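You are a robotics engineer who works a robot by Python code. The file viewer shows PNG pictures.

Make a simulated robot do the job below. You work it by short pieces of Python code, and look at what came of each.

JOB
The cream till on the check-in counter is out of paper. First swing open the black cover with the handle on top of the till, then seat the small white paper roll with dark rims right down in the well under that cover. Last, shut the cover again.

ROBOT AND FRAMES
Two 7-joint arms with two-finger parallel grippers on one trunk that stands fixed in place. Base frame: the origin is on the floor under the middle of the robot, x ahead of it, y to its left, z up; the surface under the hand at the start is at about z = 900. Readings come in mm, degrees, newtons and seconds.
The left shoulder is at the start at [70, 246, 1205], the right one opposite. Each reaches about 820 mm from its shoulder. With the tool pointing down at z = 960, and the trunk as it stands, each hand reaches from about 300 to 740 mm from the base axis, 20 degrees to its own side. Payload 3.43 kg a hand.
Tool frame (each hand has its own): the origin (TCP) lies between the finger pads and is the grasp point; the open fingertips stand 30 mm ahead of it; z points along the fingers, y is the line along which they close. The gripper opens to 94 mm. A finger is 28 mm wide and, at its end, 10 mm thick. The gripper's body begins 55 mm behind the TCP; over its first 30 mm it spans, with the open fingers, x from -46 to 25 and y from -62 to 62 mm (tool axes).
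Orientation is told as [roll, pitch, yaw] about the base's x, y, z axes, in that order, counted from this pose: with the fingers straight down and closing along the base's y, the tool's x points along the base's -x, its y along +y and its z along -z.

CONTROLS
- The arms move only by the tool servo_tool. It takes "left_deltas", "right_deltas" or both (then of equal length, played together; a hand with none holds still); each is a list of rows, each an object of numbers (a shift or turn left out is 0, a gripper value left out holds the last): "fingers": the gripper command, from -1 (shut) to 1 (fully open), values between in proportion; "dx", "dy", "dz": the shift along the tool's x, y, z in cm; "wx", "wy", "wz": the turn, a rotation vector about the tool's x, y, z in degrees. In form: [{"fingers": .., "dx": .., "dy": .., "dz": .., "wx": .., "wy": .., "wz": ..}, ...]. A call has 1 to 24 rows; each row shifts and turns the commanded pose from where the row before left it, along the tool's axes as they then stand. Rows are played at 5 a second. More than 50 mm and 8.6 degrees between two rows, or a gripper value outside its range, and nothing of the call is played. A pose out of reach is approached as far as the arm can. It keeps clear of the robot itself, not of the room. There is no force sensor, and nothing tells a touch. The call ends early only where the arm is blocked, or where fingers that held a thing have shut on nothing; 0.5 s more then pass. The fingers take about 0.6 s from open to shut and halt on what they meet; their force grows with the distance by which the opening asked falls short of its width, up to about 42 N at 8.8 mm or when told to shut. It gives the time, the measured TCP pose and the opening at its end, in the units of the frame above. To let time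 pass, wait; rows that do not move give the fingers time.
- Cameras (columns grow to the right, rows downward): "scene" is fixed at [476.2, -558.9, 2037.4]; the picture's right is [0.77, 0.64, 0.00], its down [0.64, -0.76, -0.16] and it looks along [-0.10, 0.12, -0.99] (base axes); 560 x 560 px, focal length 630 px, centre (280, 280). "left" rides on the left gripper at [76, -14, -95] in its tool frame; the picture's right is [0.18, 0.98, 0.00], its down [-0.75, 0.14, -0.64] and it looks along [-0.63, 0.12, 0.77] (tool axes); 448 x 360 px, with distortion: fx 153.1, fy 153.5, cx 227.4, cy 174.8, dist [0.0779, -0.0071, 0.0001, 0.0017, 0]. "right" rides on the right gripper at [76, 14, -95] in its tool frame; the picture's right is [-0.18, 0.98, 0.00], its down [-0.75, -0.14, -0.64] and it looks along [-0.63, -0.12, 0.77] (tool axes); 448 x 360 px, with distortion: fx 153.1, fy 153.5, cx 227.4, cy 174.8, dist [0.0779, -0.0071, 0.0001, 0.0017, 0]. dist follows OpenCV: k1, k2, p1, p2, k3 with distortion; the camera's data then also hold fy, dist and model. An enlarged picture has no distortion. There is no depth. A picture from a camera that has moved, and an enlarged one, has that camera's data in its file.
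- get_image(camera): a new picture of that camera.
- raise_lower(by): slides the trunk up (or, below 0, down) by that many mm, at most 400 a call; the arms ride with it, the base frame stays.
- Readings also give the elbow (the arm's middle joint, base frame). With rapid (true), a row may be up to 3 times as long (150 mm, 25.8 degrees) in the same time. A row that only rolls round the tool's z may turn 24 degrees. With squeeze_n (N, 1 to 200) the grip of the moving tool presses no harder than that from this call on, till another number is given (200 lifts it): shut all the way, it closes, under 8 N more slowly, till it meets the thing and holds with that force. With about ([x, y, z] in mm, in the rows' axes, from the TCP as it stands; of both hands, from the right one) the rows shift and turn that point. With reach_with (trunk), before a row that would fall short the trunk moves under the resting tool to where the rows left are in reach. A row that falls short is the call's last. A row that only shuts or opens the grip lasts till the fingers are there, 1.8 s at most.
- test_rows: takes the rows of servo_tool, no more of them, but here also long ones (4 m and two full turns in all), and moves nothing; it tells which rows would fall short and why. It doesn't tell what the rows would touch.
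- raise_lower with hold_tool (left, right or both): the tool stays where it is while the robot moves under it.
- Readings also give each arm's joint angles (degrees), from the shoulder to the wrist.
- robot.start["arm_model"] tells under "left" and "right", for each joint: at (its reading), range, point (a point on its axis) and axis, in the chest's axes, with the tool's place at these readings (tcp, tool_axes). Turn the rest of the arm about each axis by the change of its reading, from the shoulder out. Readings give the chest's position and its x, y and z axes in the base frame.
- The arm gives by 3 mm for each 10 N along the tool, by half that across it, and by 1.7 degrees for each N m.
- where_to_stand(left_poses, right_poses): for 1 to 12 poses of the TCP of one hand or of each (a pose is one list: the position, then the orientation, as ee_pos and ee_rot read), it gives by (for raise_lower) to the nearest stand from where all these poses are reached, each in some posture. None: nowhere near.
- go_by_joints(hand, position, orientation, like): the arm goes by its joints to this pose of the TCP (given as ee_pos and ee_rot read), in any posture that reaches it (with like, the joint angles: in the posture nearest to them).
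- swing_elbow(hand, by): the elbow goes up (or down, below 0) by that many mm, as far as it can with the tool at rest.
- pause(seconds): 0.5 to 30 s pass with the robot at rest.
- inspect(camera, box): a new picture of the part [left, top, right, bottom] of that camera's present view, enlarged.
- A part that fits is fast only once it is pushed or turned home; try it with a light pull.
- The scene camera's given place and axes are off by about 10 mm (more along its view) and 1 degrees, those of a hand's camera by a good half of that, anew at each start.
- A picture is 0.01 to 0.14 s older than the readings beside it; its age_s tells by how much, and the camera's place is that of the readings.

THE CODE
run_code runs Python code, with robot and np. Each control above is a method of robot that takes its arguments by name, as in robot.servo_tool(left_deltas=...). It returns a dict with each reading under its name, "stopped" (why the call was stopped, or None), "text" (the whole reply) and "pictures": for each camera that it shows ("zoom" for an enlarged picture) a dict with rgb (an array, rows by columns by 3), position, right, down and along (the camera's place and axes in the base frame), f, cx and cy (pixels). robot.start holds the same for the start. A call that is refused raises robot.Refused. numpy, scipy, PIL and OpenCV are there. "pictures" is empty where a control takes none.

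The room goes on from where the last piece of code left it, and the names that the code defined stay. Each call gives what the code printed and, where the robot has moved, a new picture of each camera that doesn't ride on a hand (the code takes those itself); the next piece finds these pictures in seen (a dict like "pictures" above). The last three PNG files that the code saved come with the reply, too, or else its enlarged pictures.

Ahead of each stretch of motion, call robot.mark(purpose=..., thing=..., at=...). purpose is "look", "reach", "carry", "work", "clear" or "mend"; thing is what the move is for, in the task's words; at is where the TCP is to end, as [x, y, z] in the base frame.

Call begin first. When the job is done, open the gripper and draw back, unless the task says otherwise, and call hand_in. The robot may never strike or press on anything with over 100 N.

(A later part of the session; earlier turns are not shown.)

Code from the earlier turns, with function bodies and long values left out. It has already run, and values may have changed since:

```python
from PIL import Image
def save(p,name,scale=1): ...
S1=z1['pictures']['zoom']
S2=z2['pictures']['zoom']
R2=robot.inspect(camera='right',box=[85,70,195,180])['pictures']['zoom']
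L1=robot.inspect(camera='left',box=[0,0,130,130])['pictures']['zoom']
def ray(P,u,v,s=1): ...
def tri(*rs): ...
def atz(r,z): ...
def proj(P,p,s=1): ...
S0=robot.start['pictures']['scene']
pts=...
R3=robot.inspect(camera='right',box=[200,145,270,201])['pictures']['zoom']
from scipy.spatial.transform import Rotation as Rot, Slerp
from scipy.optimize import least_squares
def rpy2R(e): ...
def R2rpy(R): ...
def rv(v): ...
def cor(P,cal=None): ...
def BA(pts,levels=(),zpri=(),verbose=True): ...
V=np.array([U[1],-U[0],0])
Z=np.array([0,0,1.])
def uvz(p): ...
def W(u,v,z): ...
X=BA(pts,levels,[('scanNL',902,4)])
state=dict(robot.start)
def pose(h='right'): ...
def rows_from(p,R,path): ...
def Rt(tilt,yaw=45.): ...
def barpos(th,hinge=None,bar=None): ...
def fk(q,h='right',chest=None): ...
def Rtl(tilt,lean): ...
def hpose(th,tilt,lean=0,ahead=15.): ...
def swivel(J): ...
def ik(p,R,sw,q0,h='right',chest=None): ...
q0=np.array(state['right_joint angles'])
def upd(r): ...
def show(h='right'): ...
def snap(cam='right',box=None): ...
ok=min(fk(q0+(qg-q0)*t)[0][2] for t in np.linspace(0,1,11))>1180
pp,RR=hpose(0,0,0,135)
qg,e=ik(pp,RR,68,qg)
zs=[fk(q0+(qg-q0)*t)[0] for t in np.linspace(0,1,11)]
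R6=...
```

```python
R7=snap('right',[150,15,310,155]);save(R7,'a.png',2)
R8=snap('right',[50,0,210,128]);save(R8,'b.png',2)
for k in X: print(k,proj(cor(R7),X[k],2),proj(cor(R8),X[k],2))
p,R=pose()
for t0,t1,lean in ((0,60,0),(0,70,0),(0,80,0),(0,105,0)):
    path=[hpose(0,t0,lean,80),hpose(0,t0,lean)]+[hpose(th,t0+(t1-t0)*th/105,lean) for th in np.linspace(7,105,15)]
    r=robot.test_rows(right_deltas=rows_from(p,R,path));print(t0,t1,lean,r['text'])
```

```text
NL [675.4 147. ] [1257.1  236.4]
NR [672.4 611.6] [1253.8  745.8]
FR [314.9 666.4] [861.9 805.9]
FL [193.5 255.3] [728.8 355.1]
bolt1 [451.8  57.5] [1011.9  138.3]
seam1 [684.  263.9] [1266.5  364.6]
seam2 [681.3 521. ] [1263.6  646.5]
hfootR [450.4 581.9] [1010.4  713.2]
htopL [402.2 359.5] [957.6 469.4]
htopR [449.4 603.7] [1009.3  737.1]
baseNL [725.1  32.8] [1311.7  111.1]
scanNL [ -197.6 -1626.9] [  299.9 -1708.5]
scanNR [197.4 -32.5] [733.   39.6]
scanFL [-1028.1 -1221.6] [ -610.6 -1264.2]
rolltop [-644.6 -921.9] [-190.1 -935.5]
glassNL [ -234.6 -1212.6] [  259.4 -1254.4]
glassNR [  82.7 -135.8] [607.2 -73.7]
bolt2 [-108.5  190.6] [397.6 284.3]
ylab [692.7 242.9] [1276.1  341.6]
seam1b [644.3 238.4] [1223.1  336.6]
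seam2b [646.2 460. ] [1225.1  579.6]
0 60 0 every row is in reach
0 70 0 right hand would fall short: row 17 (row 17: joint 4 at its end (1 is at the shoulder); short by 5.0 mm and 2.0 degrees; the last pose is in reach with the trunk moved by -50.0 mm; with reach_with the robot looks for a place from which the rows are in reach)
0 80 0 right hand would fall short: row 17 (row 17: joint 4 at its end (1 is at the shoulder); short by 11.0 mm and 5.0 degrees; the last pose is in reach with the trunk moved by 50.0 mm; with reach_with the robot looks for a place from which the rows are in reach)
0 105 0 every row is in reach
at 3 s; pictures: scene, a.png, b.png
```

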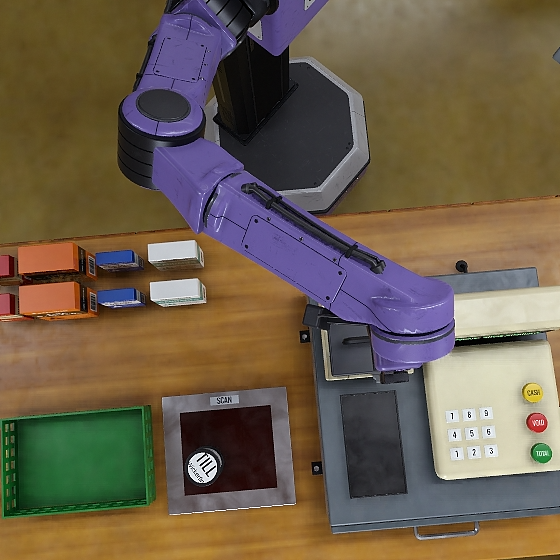

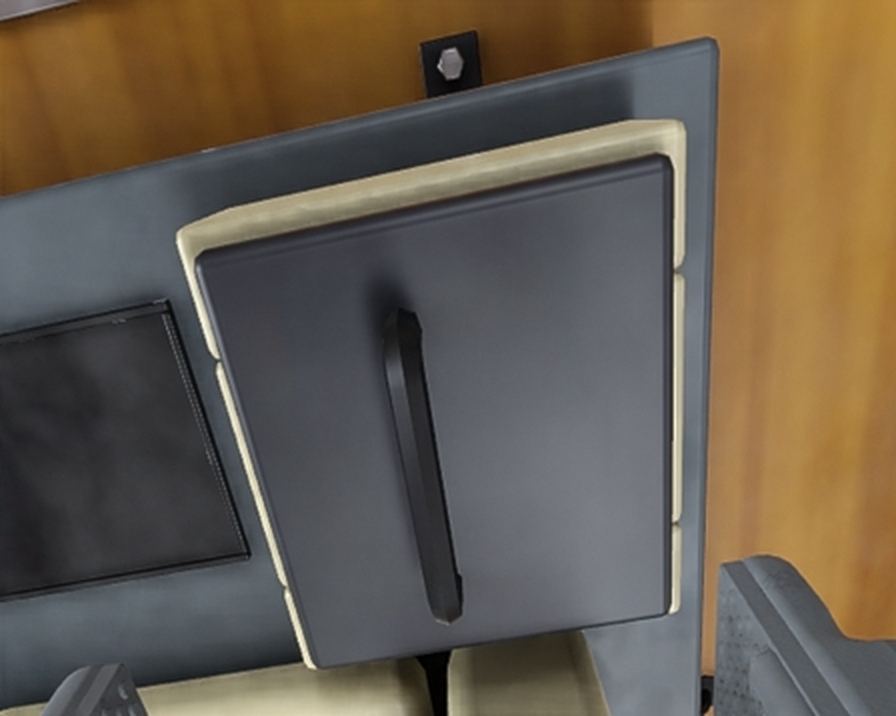

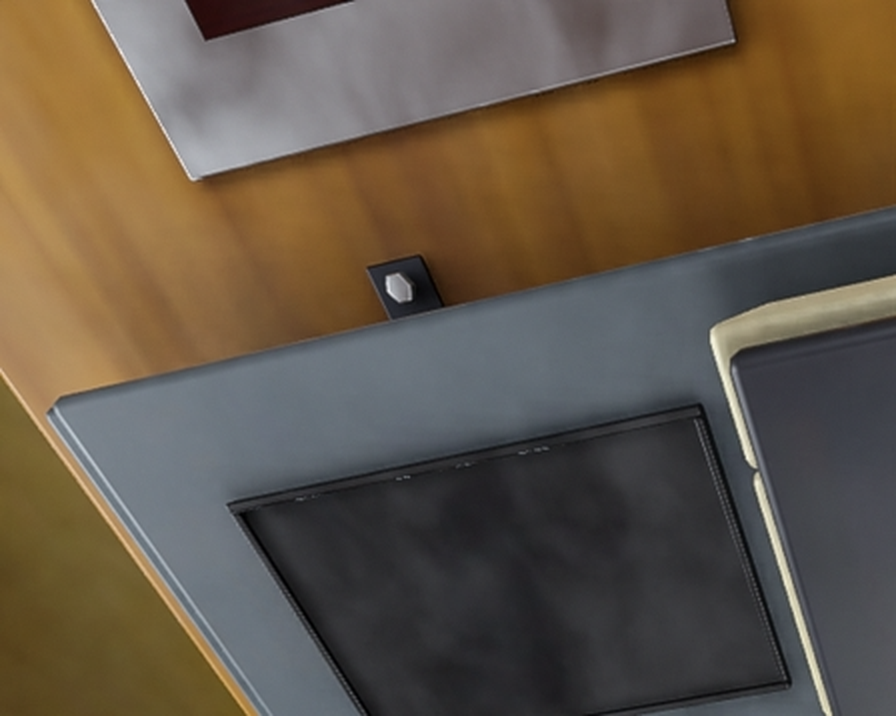

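```python
add={'NL':(R7,671,160,2),'NR':(R7,669,613,2),'FR':(R7,315,668,2),'FL':(R7,195,260,2),'bolt1':(R7,450,63,2),'seam1':(R7,682,270,2),'seam2':(R7,679,523,2),
'baseNL':(R7,718,39,2),'scanNR':(R8,735,42,2),'bolt2':(R8,398,288,2)}
for k,v in add.items(): pts[k].append(v)
pts['scanFR']=[(S0,296,503,1),(R8,193,180,2)]
pts['glassFR']=[(S0,276.7,488,1),(R8,204,41,2)]
pts['seam3']=[(S1,193,473,1),(R7,216,361,2)]
pts['seam4']=[(S1,375,458,1),(R7,284,587,2)]
for k in ('ylab','htopL','htopR','hfootR'): pts.pop(k)
levels=[['NL','NR','FR','FL'],['seam1','seam2','seam3','seam4'],['scanNL','scanNR','scanFL','glassNL','glassNR','scanFR','glassFR'],['seam1b','seam2b'],['bolt1','bolt2']]
X=BA(pts,levels,[('scanNL',902,3)])
def atv(r,v):
    o,d=r;return o+d*(v-o@V)/(d@V)
# bar edges from above
for (u_,v_) in ((391,430),(429,425),(416,560),(452,555)): print('above',uvz(atz(ray(cor(R7),u_,v_,2),1101)))
for (u_,v_) in ((480,389),(455,445),(468,417)): print('oblique',uvz(atv(ray(cor(R3),u_,v_,2),689)))
for (u_,v_) in ((316,240),(632,420)): print('foot',uvz(atv(ray(cor(R3),u_,v_,2),689)))
for (u_,v_) in ((50,368),(30,405),(40,387)): print('left',uvz(atv(ray(cor(L1),u_,v_,2),689)))
# finger tips in tool frame
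p,R=pose()
for (u_,v_,yy) in ((691,305,47),(686,480,47),(27,417,-47),(96,558,-47)):
    o,d=ray(cor(R6),u_,v_,2);o=R.T@(o-p);d=R.T@d;print('tip',o+d*(yy-o[1])/d[1],o+d*(30-o[2])/d[2])
```

```text
scene [2.11, 1.86, 10.47, -0.23, -0.72, 0.39]
left [1.52, -0.44, -4.42, -0.09, -0.39, -0.02]
right [0.22, -0.79, 1.72, -0.06, 0.23, 0.03]
NL [ 444.7 -431.2 1075.8] uvz [   9.5  619.3 1075.8] res [0.2 0.7 0.7]
NR [ 528.6 -348.3 1076. ] uvz [ 127.5  620.  1076. ] res [0.5 0.6 0.7 0.2]
FR [ 611.3 -432.9 1076.3] uvz [ 126.2  738.4 1076.3] res [0.4 0.4 0.3 0.2]
FL [ 527.6 -514.8 1076.2] uvz [   9.   737.1 1076.2] res [1.3 0.4 0.1]
bolt1 [ 454.1 -484.9  905.6] uvz [-21.8 663.9 905.6] res [0.3 0.3 0.2]
seam1 [ 459.  -410.6 1066.8] uvz [  34.3  614.9 1066.8] res [0.1 0.4 0.6 0.3]
seam2 [ 507.2 -362.9 1067. ] uvz [ 102.   615.2 1067. ] res [0.2 0.5 1.1 0.2]
baseNL [ 409.8 -423.5  998.4] uvz [ -9.7 589.2 998.4] res [0.8 0.7 0.4]
scanNL [ 329.6 -726.1  902. ] uvz [-280.4  746.5  902. ] res [0.3 0.2]
scanNR [ 485.5 -572.9  902.1] uvz [-61.8 748.4 902.1] res [1.4 0.1 0.5]
scanFL [ 469.1 -867.9  902. ] uvz [-282.   945.5  902. ] res [0.6 0.4]
rolltop [ 463.  -761.9  956.4] uvz [-211.3  866.1  956.4] res [0.7 0.4]
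glassNL [ 371.9 -726.5  902.3] uvz [-250.8  776.7  902.3] res [1.4 0.8]
glassNR [ 485.3 -615.   902.2] uvz [-91.7 778.  902.2] res [0.3 0.2]
bolt2 [ 614.1 -646.1  905.9] uvz [-22.6 891.1 905.9] res [0.5 0.2 0.6 0.4]
seam1b [ 458.4 -409.  1003.9] uvz [  34.9  613.4 1003.9] res [0.3 0.5]
seam2b [ 507.1 -361.2 1004.1] uvz [ 103.2  614.  1004.1] res [0.2 0.2]
scanFR [ 624.2 -713.6  902.1] uvz [-63.3 946.  902.1] res [0.3 0.2]
glassFR [ 583.2 -715.2  902. ] uvz [-93.4 918.1 902. ] res [0.9 0.4]
seam3 [ 548.  -501.4 1066.8] uvz [  33.   742.1 1066.8] res [0.3 0.1]
seam4 [ 596.4 -454.  1066.7] uvz [ 100.7  742.7 1066.7] res [0.8 0.4]
above [  50.6  694.8 1101. ]
above [  51.2  685.1 1101. ]
above [  85.2  695.1 1101. ]
above [  85.6  684.9 1101. ]
oblique [  67.5  689.  1094.7]
oblique [  61.2  689.  1113.1]
oblique [  64.4  689.  1104.1]
foot [  33.4  689.  1077.9]
foot [ 103.6  689.  1079.5]
left [  69.5  689.  1099.7]
left [  79.2  689.  1118. ]
left [  74.6  689.  1109.1]
tip [19.4 47.  22.7] [15.9 49.  30. ]
tip [-7.5 47.  22.3] [-13.   49.1  30. ]
tip [ 16.8 -47.   29.1] [ 16.4 -47.5  30. ]
tip [-10.3 -47.   29.5] [-10.6 -47.2  30. ]
at 3 s; pictures: none, as the robot has not moved
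```

```python
barW=W(68,690,1103.);hingeW=W(68.4,619.6,1071.)
TH=44.6
U=np.array([np.cos(np.radians(TH)),np.sin(np.radians(TH)),0]);V=np.array([U[1],-U[0],0])
UC=uvz(barW)[0];BAR=uvz(barW)[1:];HINGE=uvz(hingeW)[1:];print(UC,BAR,HINGE)
def Rt(tilt): return rv(-U*tilt)@rpy2R([0,0,TH])
def hpose(th,tilt,ahead=18.):
    R=Rt(tilt);return barpos(th)-R[:,2]*ahead,R
def fg(g): return float(np.clip(g/47-1,-1,1))
def line(p,R,p2,R2_,n,g0=None,g1=None,ease=True):
    sl=Slerp([0,1],Rot.from_matrix([R,R2_]));out=[]
    for i in range(1,n+1):
        t=i/n;s=(0.5*t+0.5*(3*t*t-2*t**3)) if ease else t
        out.append((p+(p2-p)*s,sl(min(s,1)).as_matrix(),None if g1 is None else fg(g0+(g1-g0)*min(1,t*1.4))))
    return out
def go(path,start=None,**kw):
    p,R=start or pose()
    r=upd(robot.servo_tool(right_deltas=rows_from(p,R,path),**kw));show()
    p,R=pose();print('  err uvz',uvz(p-path[-1][0]),'rot(tool)',np.degrees(Rot.from_matrix(path[-1][1].T@R).as_rotvec()))
    return r
robot.mark(purpose='reach',thing='handle of the black cover',at=[float(x) for x in hpose(0,0)[0]])
r=go(line(*pose(),*hpose(0,0),7,94,32))
if not r['stopped'] and np.linalg.norm(pose()[0]-hpose(0,0)[0])<3:
    r=upd(robot.servo_tool(right_deltas=[{'fingers':-1}],squeeze_n=16));show()
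R9=snap();save(R9,'a.png',2)
R10=snap('right',[130,50,330,210]);save(R10,'b.png',2)
```

```text
72.81541249356034 [ 689.5 1103. ] [ 619.1 1071. ]
t 4.6 pos [ 536.3 -440.9 1121.2] uvz [  72.3  690.5 1121.2] rot [0.1, -0.1, 44.2] gap 32.2 q [139.6, 56.1, 36.3, 80.3, -31.1, -103.4, -1.2] chest [0.0, -1.7, 1204.7] stopped None
  err uvz [-0.5  1.   0.2] rot(tool) [-0.1 -0.1  0.4]
t 6.6 pos [ 535.5 -439.7 1120.8] uvz [  72.6  689.1 1120.8] rot [0.1, -0.1, 44.6] gap 9.6 q [139.7, 56.2, 36.3, 80.4, -31.0, -103.5, -1.5] chest [-0.2, -1.6, 1204.7] stopped None
at 7 s; pictures: scene, a.png, b.png
```

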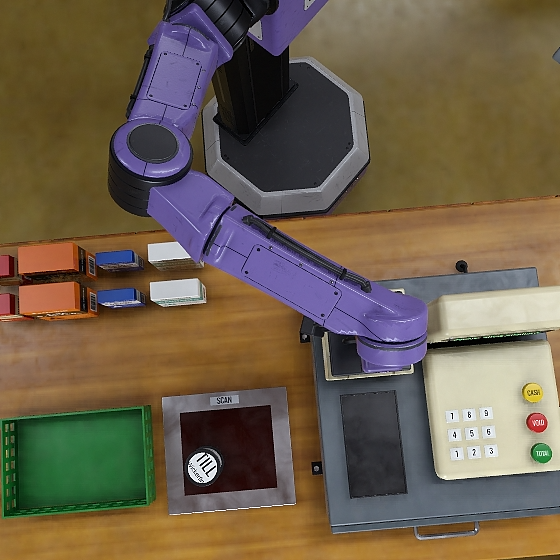

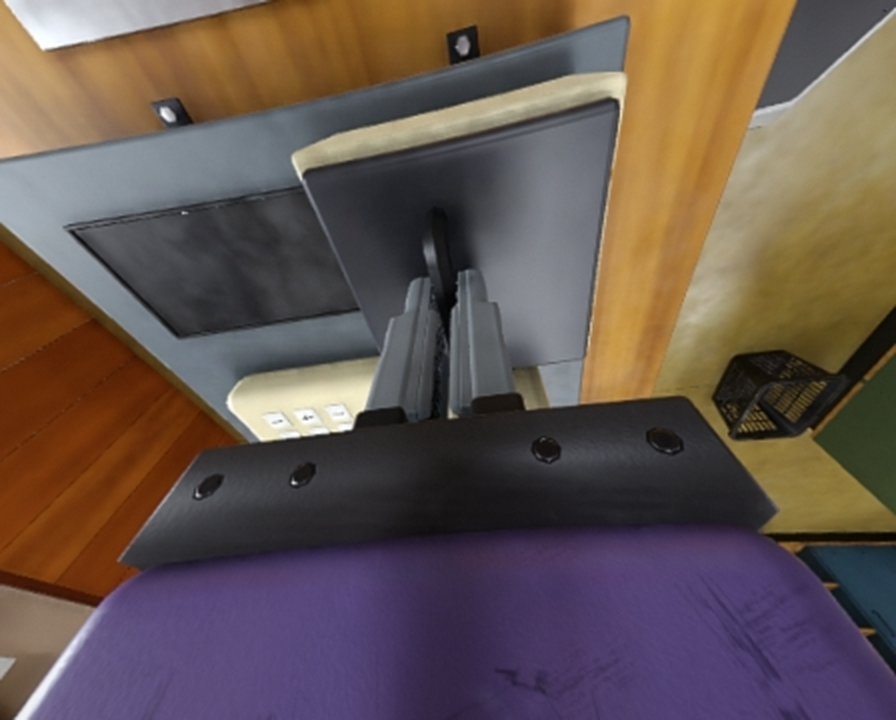

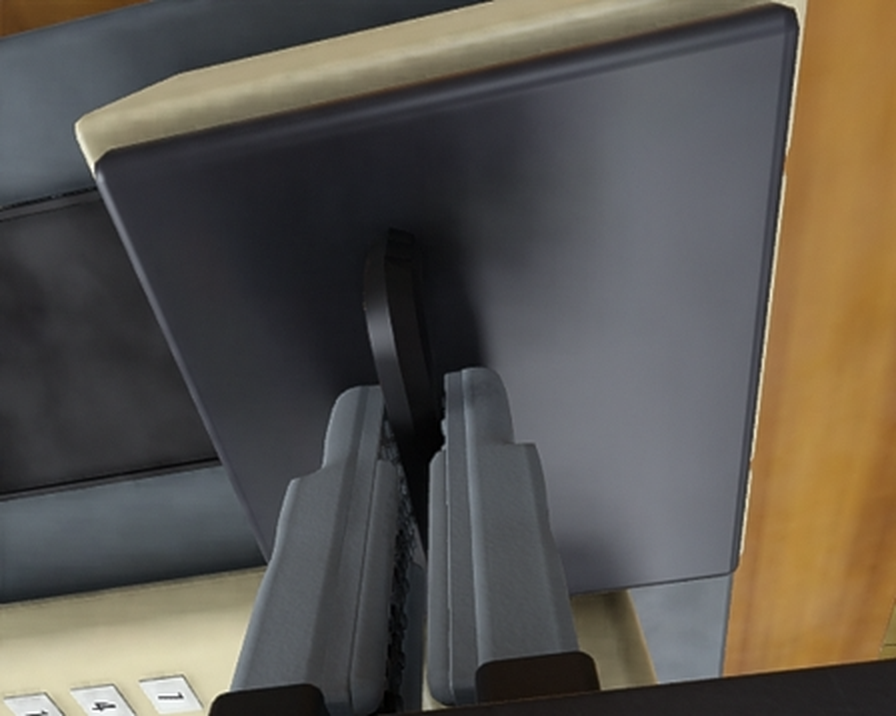

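```python
K=58/105
def arc(ths): return [hpose(t,t*K) for t in ths]
robot.mark(purpose='work',thing='swing open the black cover',at=[float(x) for x in hpose(100,100*K)[0]])
r=go(arc([3,8,14,20]))
R11=snap('right',[110,20,340,204]);save(R11,'b.png',2)
import cv2
def coverpts(th,hinge=None):
    h=HINGE if hinge is None else hinge
    out=[]
    for du,v_ in ((-59,619.1),(59,619.1),(59,737.2),(-59,737.2)):
        out.append(barpos(th,h,np.array([v_,1076.]))+U*du)
    return out
def overlay(P,polys,name,s=2):
    im=np.array(Image.fromarray(np.asarray(P['rgb']).astype(np.uint8)).resize((int(P['rgb'].shape[1]*s),int(P['rgb'].shape[0]*s)),Image.LANCZOS))
    for poly in polys:
        a=np.array([proj(cor(P),q,s) for q in poly]).round().astype(np.int32)
        cv2.polylines(im,[a],True,(0,255,0),1)
    Image.fromarray(im).save(name)
overlay(R11,[coverpts(20)],'b.png');overlay(R10,[coverpts(0)],'a.png')
```

```text
t 7.8 pos [ 522.6 -426.9 1142. ] uvz [  72.4  670.9 1142. ] rot [-11.6, 0.2, 44.4] gap 9.6 q [149.4, 59.6, 33.6, 94.0, -44.2, -99.8, 6.9] chest [-0.1, -2.0, 1204.8] stopped None
  err uvz [-0.5  0.  -0.8] rot(tool) [0.6 0.2 0.2]
at 8 s; pictures: scene, b.png, a.png
```

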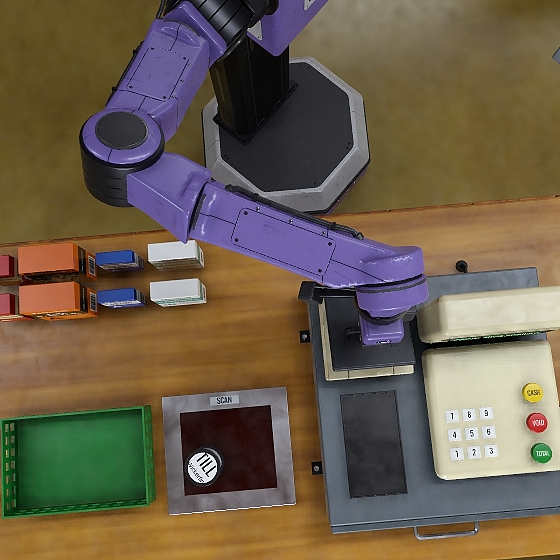

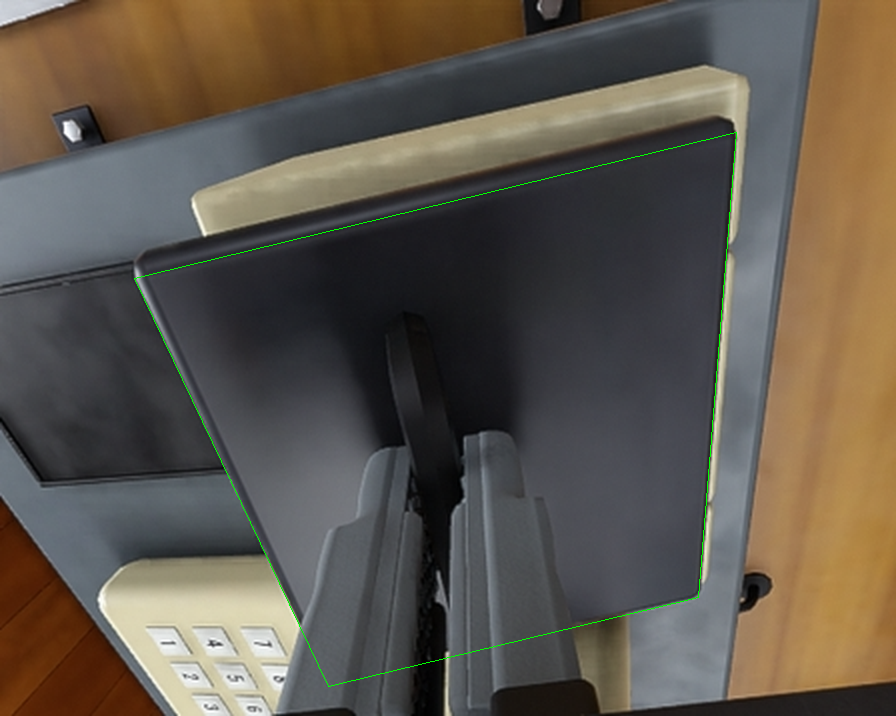

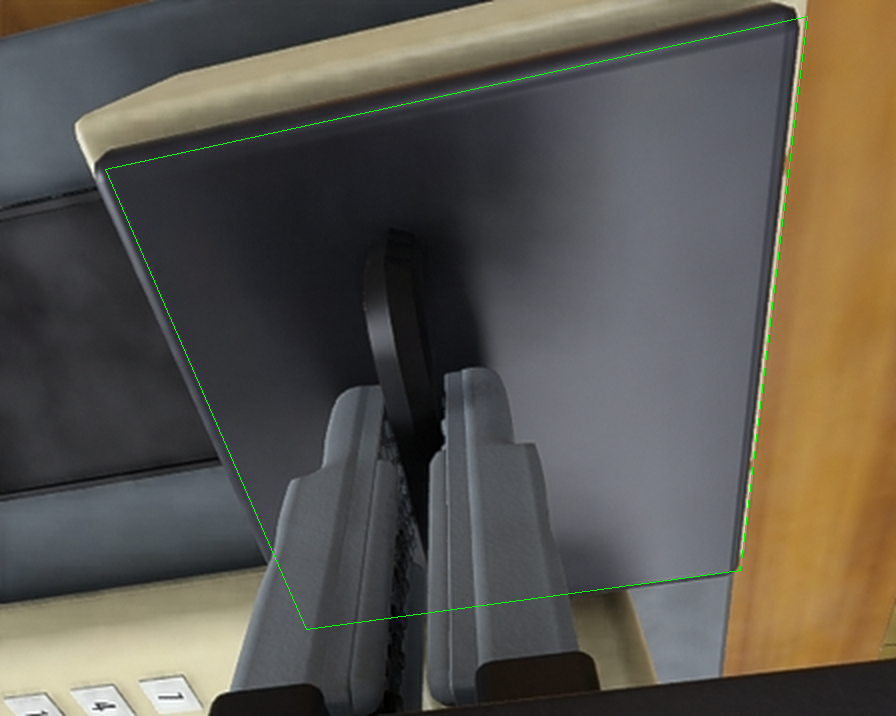

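```python
r=go(arc([26,34,42,50,58,66,74,81,86]))
R12=snap('right',[90,10,350,218]);overlay(R12,[coverpts(86)],'b.png')
S4=snap('scene',[300,260,440,400]);overlay(S4,[coverpts(86)],'a.png',1.6)
```

```text
t 10.0 pos [ 458.  -362.9 1159.3] uvz [  71.3  580.  1159.3] rot [-47.6, 0.1, 44.6] gap 9.6 q [152.2, 71.8, 41.8, 133.8, -77.4, -117.4, 47.3] chest [-0.9, -0.6, 1204.6] stopped None
  err uvz [-1.5  1.2  3.7] rot(tool) [ 0.1  0.1 -0.1]
at 10 s; pictures: scene, b.png, a.png
```

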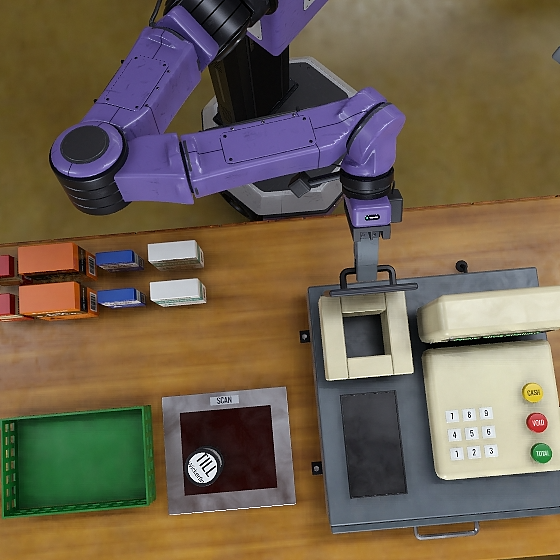

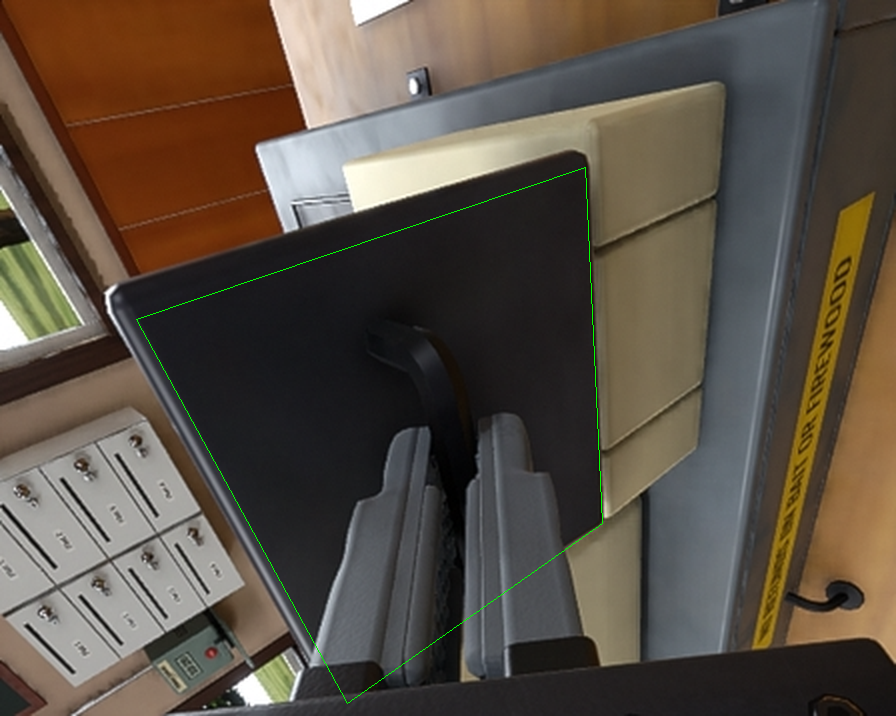

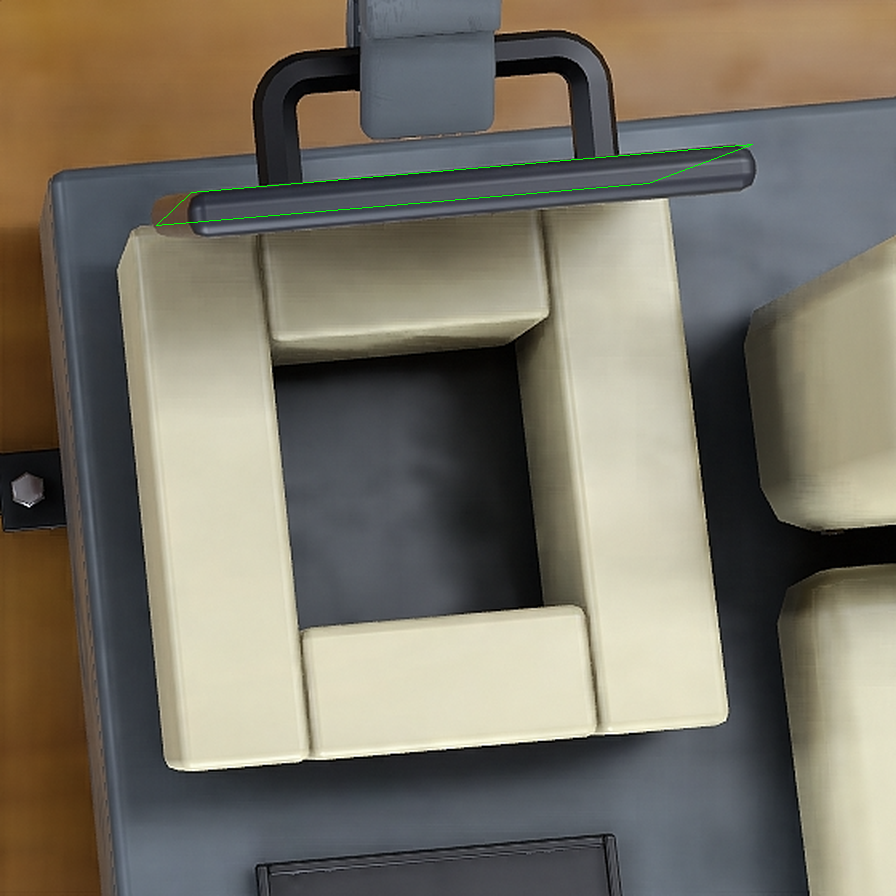

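```python
HINGE=np.array([618.,1072.8])
r=go(arc([91,96]))
S5=snap('scene',[300,250,440,390]);overlay(S5,[coverpts(96)],'a.png',1.6)
R13=snap('right',[90,10,350,218]);overlay(R13,[coverpts(96)],'b.png')
```

```text
t 11.0 pos [ 447.7 -351.2 1152.7] uvz [  72.2  564.4 1152.7] rot [-53.1, 0.0, 44.2] gap 9.6 q [151.7, 69.6, 39.6, 138.3, -81.3, -120.0, 55.1] chest [-0.8, -0.7, 1203.8] stopped None
  err uvz [-0.6 -1.7  1.1] rot(tool) [0.1 0.3 0.2]
at 11 s; pictures: scene, a.png, b.png
```

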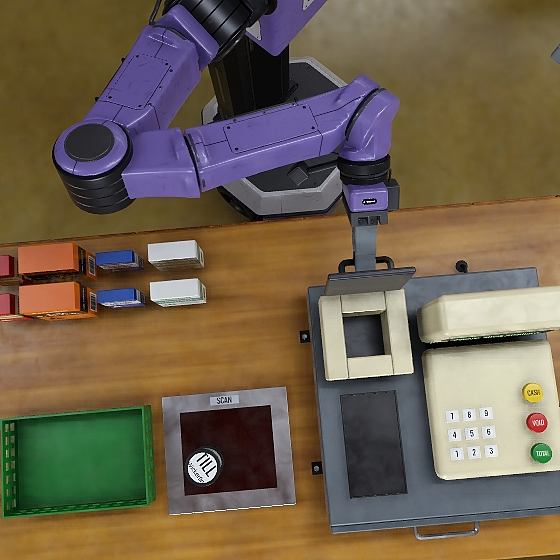

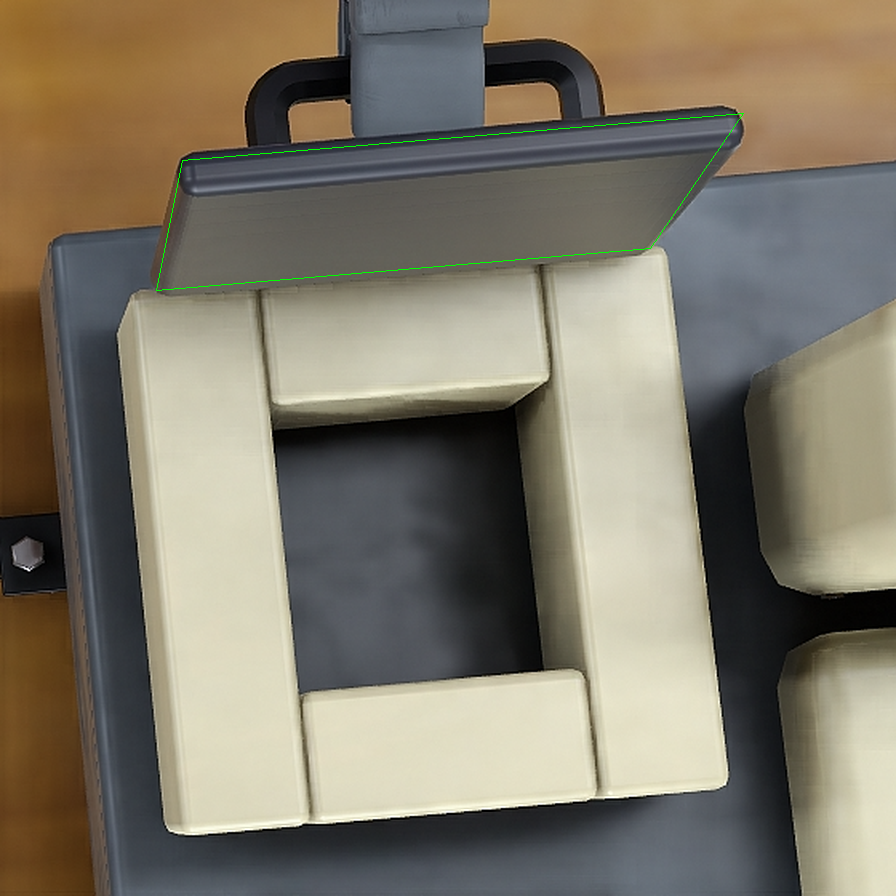

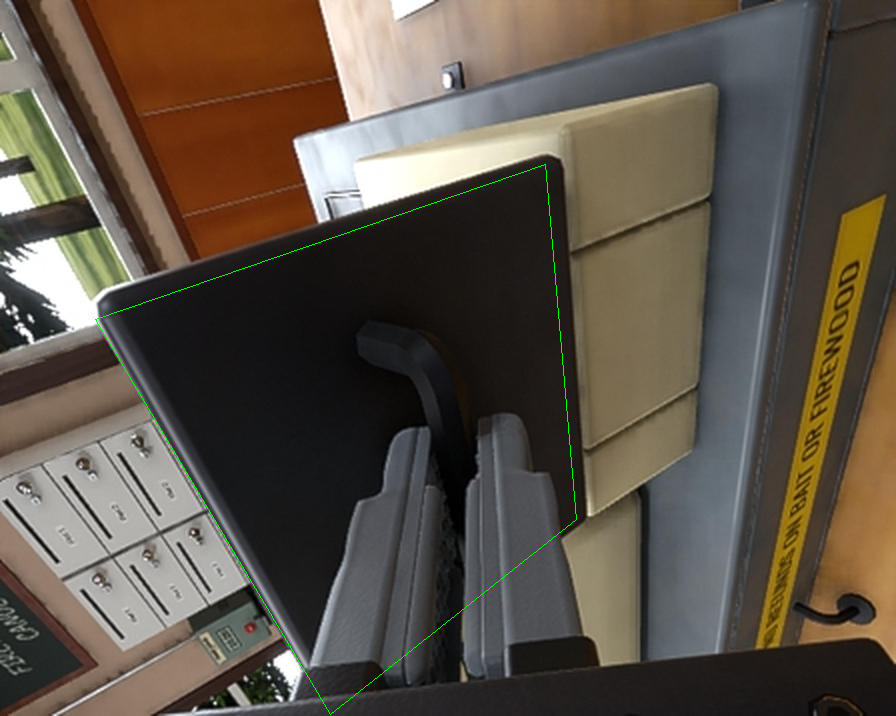

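```python
r=go(arc([100.5,103.5]))
S6=snap('scene',[300,240,440,380]);overlay(S6,[coverpts(103.5)],'a.png',1.6)
S7=snap('scene',[270,110,450,290]);save(S7,'b.png',1.6)
for nm,(u_,v_) in dict(a=(273,404),b=(549,379),c=(584,670),d=(302,693)).items(): print(nm,uvz(atz(ray(cor(S5),u_,v_,1.6),1067)))
print('basket',[uvz(x) if i==0 else x for i,x in enumerate(tri(ray(cor(S0),150.5,405,1),ray(cor(R2),42,70,2)))],[uvz(x) if i==0 else x for i,x in enumerate(tri(ray(cor(S0),154,507,1),ray(cor(R2),12,432,2)))])
print('display',[uvz(x) if i==0 else x for i,x in enumerate(tri(ray(cor(S0),440,296,1),ray(cor(R6),615,630,2),ray(cor(L1),268,578,2)))])
for (u_,v_) in ((167,300),(370,290),(272,189),(268,400)): print('rim',uvz(atz(ray(cor(S2),u_,v_),956.4)))
```

```text
t 11.9 pos [ 442.7 -345.8 1146.8] uvz [  72.4  557.1 1146.8] rot [-57.2, -0.1, 44.8] gap 9.5 q [150.9, 68.3, 37.8, 141.3, -85.2, -121.8, 60.1] chest [-3.0, -1.7, 1203.7] stopped None
  err uvz [-0.4  0.2  1.8] rot(tool) [ 0.  -0.2 -0. ]
a [  39.3  643.5 1067. ]
b [ 105.5  643.2 1067. ]
c [ 106.1  712.5 1067. ]
d [  39.4  712.2 1067. ]
basket [array([-287.3,  756.6,  966.8]), array([4.9, 4.9])] [array([-292.7,  921.5,  956.5]), array([4.7, 4.7])]
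display [array([ 165.4,  641.1, 1157.6]), array([2.3, 3.1, 2.2])]
rim [-234.3  866.8  956.4]
rim [-174.5  868.8  956.4]
rim [-201.4  837.7  956.4]
rim [-206.5  897.5  956.4]
at 12 s; pictures: scene, a.png, b.png
```

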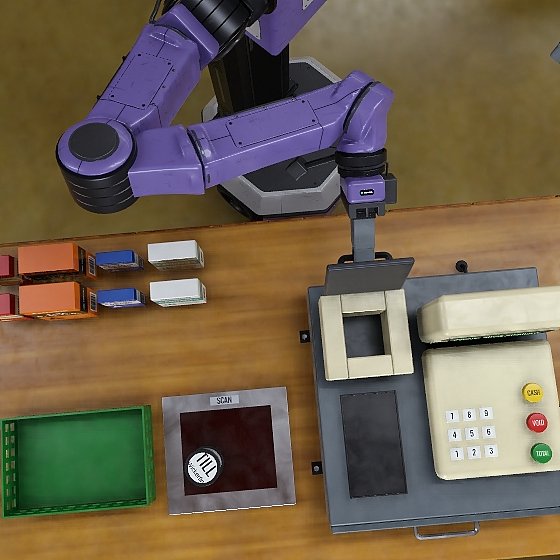

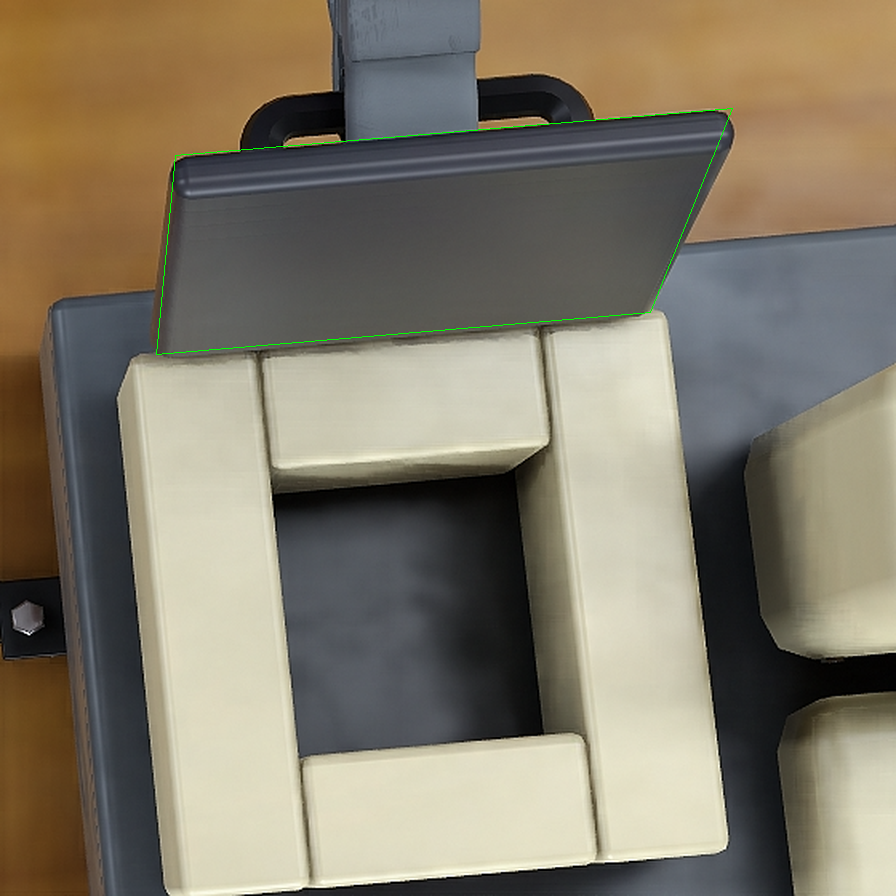

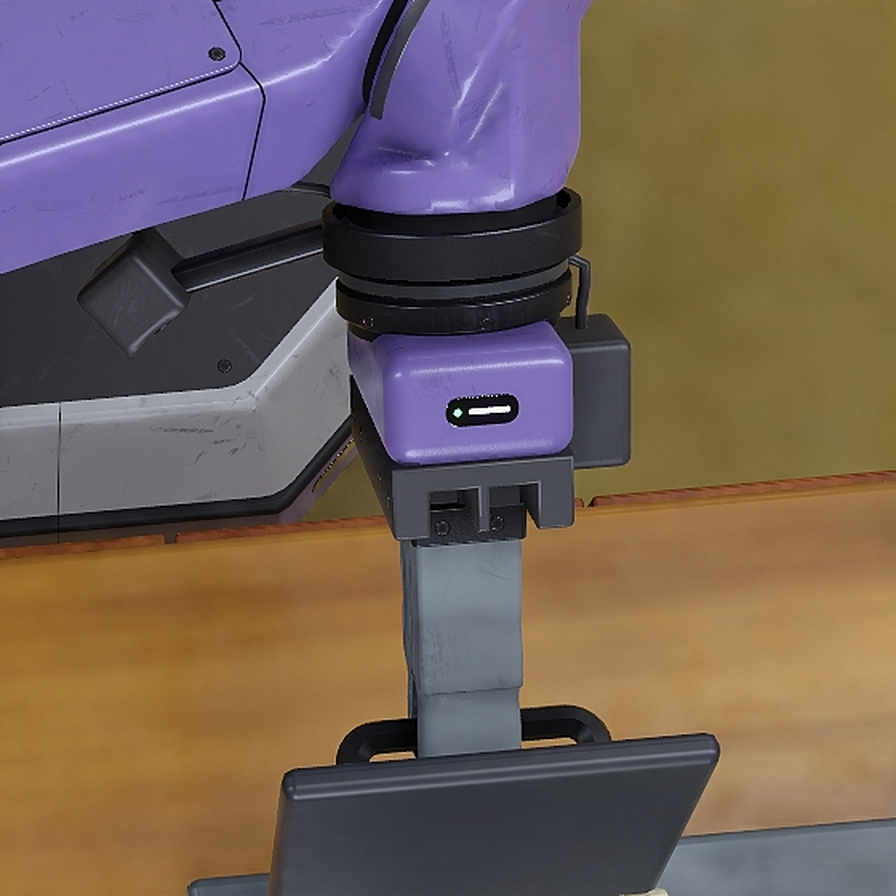

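```python
from scipy.interpolate import PchipInterpolator, CubicSpline
from scipy.spatial.transform import RotationSpline
def spline(keys,start=None):
    # keys: (row, p, R, gap)
    p,R=start or pose()
    t=[0]+[k[0] for k in keys]
    ps=PchipInterpolator(t,[uvz(p)]+[uvz(k[1]) for k in keys])
    Rs=[R]+[k[2] for k in keys];Rm=Rs[len(Rs)//2]
    rs=PchipInterpolator(t,[Rot.from_matrix(Rm.T@x).as_rotvec() for x in Rs])
    gs=[k[3] for k in keys]
    out=[]
    for i in range(1,t[-1]+1):
        g=None if gs[0] is None else fg(np.interp(i,t[1:],gs))
        out.append((W(*ps(i)),Rm@Rot.from_rotvec(rs(i)).as_matrix(),g))
    return out
def Ryl(yaw,lean): return rpy2R([0,-lean,yaw])
ROLL=W(-204.2,867.7,956.4);LEAN=14.
Rg=Ryl(TH-90,LEAN)
def gpose(top,R,up=0,depth=12.):
    # rim centre (2 mm under the top) lies on the tool axis, 'depth' short of the finger tips
    return top-2*Z-R[:,2]*(30-depth)+Z*up,R
def boxpts(lo,hi,n=4): return np.array(np.meshgrid(*[np.linspace(a,b,n) for a,b in zip(lo,hi)])).reshape(3,-1).T
def handpts(gap):
    g=gap/2
    return np.vstack([boxpts([-14,g,5],[14,g+10,30]),boxpts([-14,-g-10,5],[14,-g,30]),boxpts([-14,g,-55],[14,g+15,5]),boxpts([-14,-g-15,-55],[14,-g,5]),
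      boxpts([-46,-max(50,g+15),-110],[25,max(50,g+15),-55],6),boxpts([-38,-38,-150],[38,38,-110]),boxpts([60,-5,-125],[100,35,-88])])
def dbox(P,lo,hi):
    d=np.maximum(np.array(lo)-P,P-np.array(hi));return np.linalg.norm(np.maximum(d,0),axis=1)+np.minimum(d.max(1),0)
OBS={'housing':([8,613,1000],[137,743,1068]),'base':([-6,587,900],[380,985,1005]),'display':([155,630,1000],[400,700,1165]),'keys':([152,705,1000],[380,905,1075]),'basket':([-540,750,900],[-282,925,985]),'boxes':([-520,470,900],[-185,610,1020]),'counter':([-900,440,0],[900,1050,902])}
M_=np.array([U,V,Z])
def clear(p,R,gap,th,extra=None):
    P=handpts(gap)
    if extra is not None: P=np.vstack([P,extra])
    P=(P@R.T+p)@M_.T;o={k:dbox(P,*b).min() for k,b in OBS.items()}
    c,s=np.cos(np.radians(th)),np.sin(np.radians(th));d=P[:,1:]-HINGE
    Q=np.c_[P[:,0],d[:,0]*c+d[:,1]*s,-d[:,0]*s+d[:,1]*c]
    o['cover']=dbox(Q,[UC-60,0,-4],[UC+60,120,4]).min()
    o['handle']=min(dbox(Q,[UC-40,66.5,25],[UC+40,76.5,35]).min(),dbox(Q,[UC-40,66.5,4],[UC-30,76.5,35]).min(),dbox(Q,[UC+30,66.5,4],[UC+40,76.5,35]).min())
    return o
def check(path,th,gap=None,start=None,extra=None):
    p,R=start or pose();rows=rows_from(p,R,path);gap=gap or state['right_finger_gap']
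    for q,r in zip(path,rows):
        if len(q)>2 and q[2] is not None: gap=(q[2]+1)*47
        o=clear(q[0],q[1],gap,th,extra);k=sorted(o,key=o.get)[:2]
        print(uvz(q[0]),R2rpy(q[1]),'g%.0f step %.0f %.1f'%(gap,10*np.linalg.norm([r['dx'],r['dy'],r['dz']]),np.linalg.norm([r['wx'],r['wy'],r['wz']])),[(a,round(float(o[a]))) for a in k])
    if start is None: print(robot.test_rows(right_deltas=rows)['text'])
p,R=pose()
back=[(p,R,fg(19)),(*hpose(103.5,55,28),fg(19)),(*hpose(103.5,52,42),fg(19)),(*hpose(103.5,49,52),fg(19))]
check(back,103.5)
tr=spline([(4,W(0,535,1185),rpy2R([-32,-3,30]),30),(8,W(-110,585,1175),rpy2R([-14,-7,6]),55),(13,W(-190,750,1105),rpy2R([-3,-12,-28]),80),(17,*gpose(ROLL,Rg,65),84)],start=back[-1][:2])
check(back+tr+[gpose(ROLL,Rg)],103.5)
```

```text
[  72.4  557.1 1146.8] [-57.2  -0.1  44.8] g19 step 0 0.0 [('handle', 3), ('cover', 3)]
[  72.8  549.  1151.3] [-55.    0.   44.6] g19 step 9 2.2 [('handle', 3), ('cover', 10)]
[  72.8  538.8 1161.1] [-52.    0.   44.6] g19 step 14 3.0 [('handle', 10), ('cover', 18)]
[  72.8  532.7 1169.4] [-49.    0.   44.6] g19 step 10 3.0 [('handle', 17), ('cover', 23)]
every row is in reach
[  72.4  557.1 1146.8] [-57.2  -0.1  44.8] g19 step 0 0.0 [('handle', 3), ('cover', 3)]
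[  72.8  549.  1151.3] [-55.    0.   44.6] g19 step 9 2.2 [('handle', 3), ('cover', 10)]
[  72.8  538.8 1161.1] [-52.    0.   44.6] g19 step 14 3.0 [('handle', 10), ('cover', 18)]
[  72.8  532.7 1169.4] [-49.    0.   44.6] g19 step 10 3.0 [('handle', 17), ('cover', 23)]
[  57.9  532.8 1175.8] [-44.7  -0.5  41.7] g30 step 16 5.2 [('cover', 17), ('handle', 23)]
[  40.6  533.3 1180.7] [-40.5  -1.2  38.2] g30 step 18 5.5 [('cover', 16), ('handle', 25)]
[  21.2  534.  1183.9] [-36.2  -2.1  34.3] g30 step 20 5.8 [('cover', 15), ('handle', 27)]
[  -0.  535. 1185.] [-32.  -3.  30.] g30 step 21 5.9 [('cover', 17), ('handle', 33)]
[ -25.7  540.1 1184.2] [-27.2  -4.   24.9] g36 step 26 6.8 [('cover', 38), ('handle', 49)]
[ -55.7  551.6 1182.1] [-22.1  -4.9  18.9] g42 step 32 7.7 [('cover', 64), ('handle', 69)]
[ -85.4  567.4 1178.9] [-17.4  -5.8  12.4] g49 step 34 7.7 [('cover', 65), ('handle', 91)]
[-110.  585. 1175.] [-14.  -7.   6.] g55 step 30 7.0 [('cover', 67), ('handle', 108)]
[-130.5  608.7 1167.5] [-11.5  -8.4  -0.6] g60 step 32 6.9 [('cover', 78), ('handle', 117)]
[-150.1  641.3 1154.8] [-9.  -9.7 -7.9] g65 step 40 7.4 [('cover', 105), ('boxes', 111)]
[-167.6  678.6 1138.8] [ -6.6 -10.7 -15.2] g70 step 44 7.4 [('boxes', 103), ('housing', 135)]
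[-181.3  716.2 1121.5] [ -4.5 -11.4 -22.1] g75 step 44 6.8 [('boxes', 113), ('basket', 122)]
[-190.  750. 1105.] [ -3. -12. -28.] g80 step 39 5.8 [('basket', 99), ('boxes', 135)]
[-195.4  779.9 1089.1] [ -1.9 -12.5 -33.1] g81 step 34 5.0 [('basket', 81), ('boxes', 141)]
[-199.9  808.7 1072.4] [ -0.9 -12.9 -37.7] g82 step 34 4.6 [('basket', 63), ('counter', 137)]
[-203.   836.6 1055. ] [ -0.3 -13.4 -41.9] g83 step 33 4.1 [('basket', 46), ('counter', 120)]
[-204.2  863.3 1036.9] [  0.  -14.  -45.4] g84 step 32 3.5 [('basket', 32), ('counter', 102)]
[-204.2  863.3  971.9] [  0.  -14.  -45.4] g84 step 65 0.0 [('basket', 21), ('counter', 37)]
every row is in reach
at 12 s; pictures: scene
```

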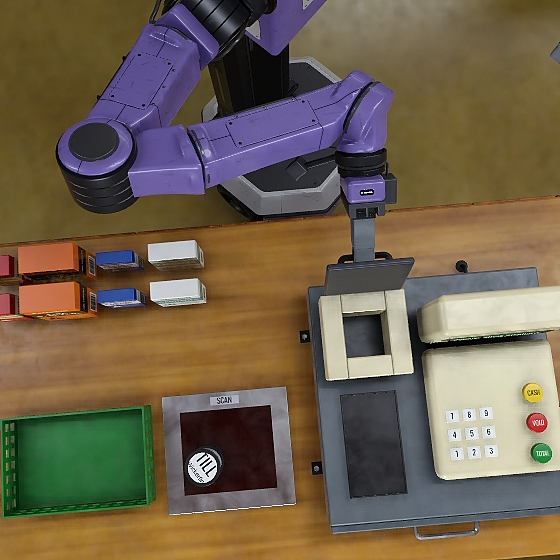

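```python
robot.mark(purpose='clear',thing='handle of the black cover',at=[float(x) for x in back[-1][0]])
r=go(back)
S8=snap('scene',[300,230,440,370]);overlay(S8,[coverpts(103.5),coverpts(110)],'a.png',1.6)
R14=snap('right',[90,10,350,218]);overlay(R14,[coverpts(103.5)],'b.png')
```

```text
t 13.5 pos [ 428.5 -327.2 1164.4] uvz [  75.4  533.8 1164.4] rot [-48.4, 0.0, 44.9] gap 18.6 q [153.3, 68.2, 44.2, 139.9, -69.6, -122.9, 57.7] chest [0.5, -0.8, 1204.9] stopped None
  err uvz [ 2.5  1.2 -5. ] rot(tool) [-0.6 -0.2 -0.2]
at 14 s; pictures: scene, a.png, b.png
```

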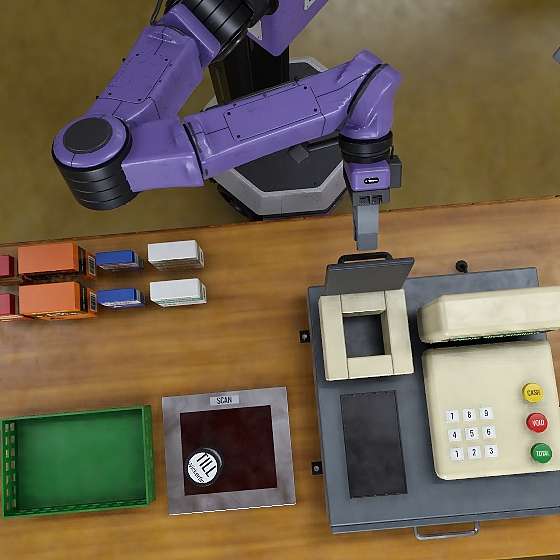

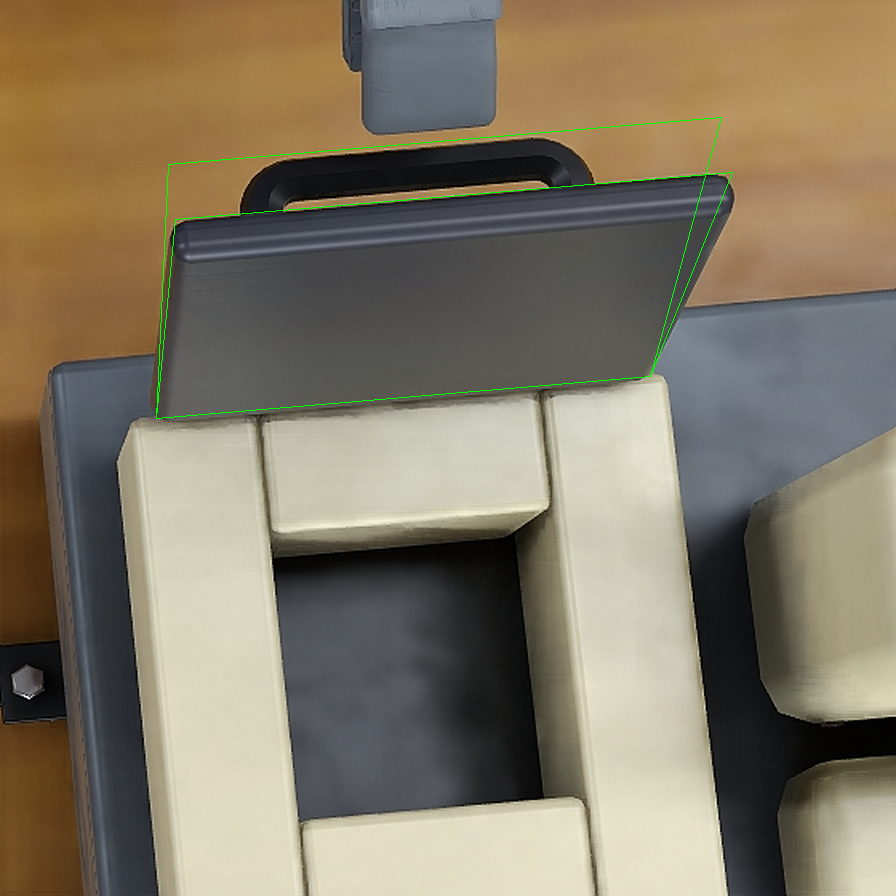

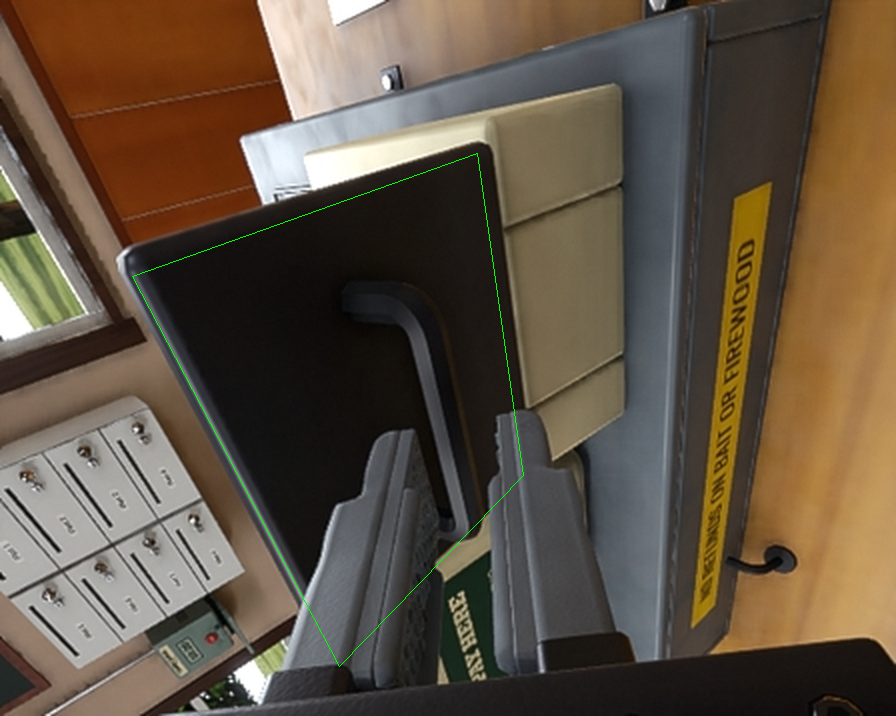

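```python
CMD=pose()
def go(path,**kw):
    global CMD
    r=upd(robot.servo_tool(right_deltas=rows_from(*CMD,path),**kw));show()
    p,R=pose();print('  err uvz',uvz(p-path[-1][0]),'rot(tool)',np.degrees(Rot.from_matrix(path[-1][1].T@R).as_rotvec()))
    CMD=path[-1][:2] if not r['stopped'] else pose()
    if r['stopped']: print(r['text'])
    return r
tr=spline([(4,W(0,530,1182),rpy2R([-32,-3,30]),19),(8,W(-110,582,1172),rpy2R([-14,-7,6]),45),(13,W(-190,750,1105),rpy2R([-3,-12,-28]),80),(17,*gpose(ROLL,Rg,60),84)])
rows=rows_from(*CMD,tr);t=robot.test_rows(right_deltas=rows)['text'];print(t)
m=min(min(clear(q[0],q[1],(q[2]+1)*47,103.5).values()) for q in tr);print(m)
if 'every row' in t and m>12:
    robot.mark(purpose='reach',thing='small white paper roll',at=[float(x) for x in gpose(ROLL,Rg)[0]])
    r=go(tr)
    def circ(c,r_,n=48): return [c+r_*(np.cos(a)*U+np.sin(a)*V) for a in np.linspace(0,2*np.pi,n,endpoint=False)]
    R15=snap();save(R15,'a.png',2)
    R16=snap('right',[150,50,300,170]);overlay(R16,[circ(ROLL,30),circ(ROLL-54*Z,30)],'b.png')
```

```text
every row is in reach
18.84747542348176
t 17.6 pos [ 459.7 -757.4 1031.4] uvz [-204.5  862.1 1031.4] rot [0.2, -13.9, -45.6] gap 82.5 q [113.8, 76.8, 58.0, 46.3, -57.5, -87.8, 39.5] chest [0.3, -0.8, 1204.5] stopped None
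  err uvz [-0.3 -1.3 -0.5] rot(tool) [-0.2  0.1  0.2]
at 18 s; pictures: scene, a.png, b.png
```

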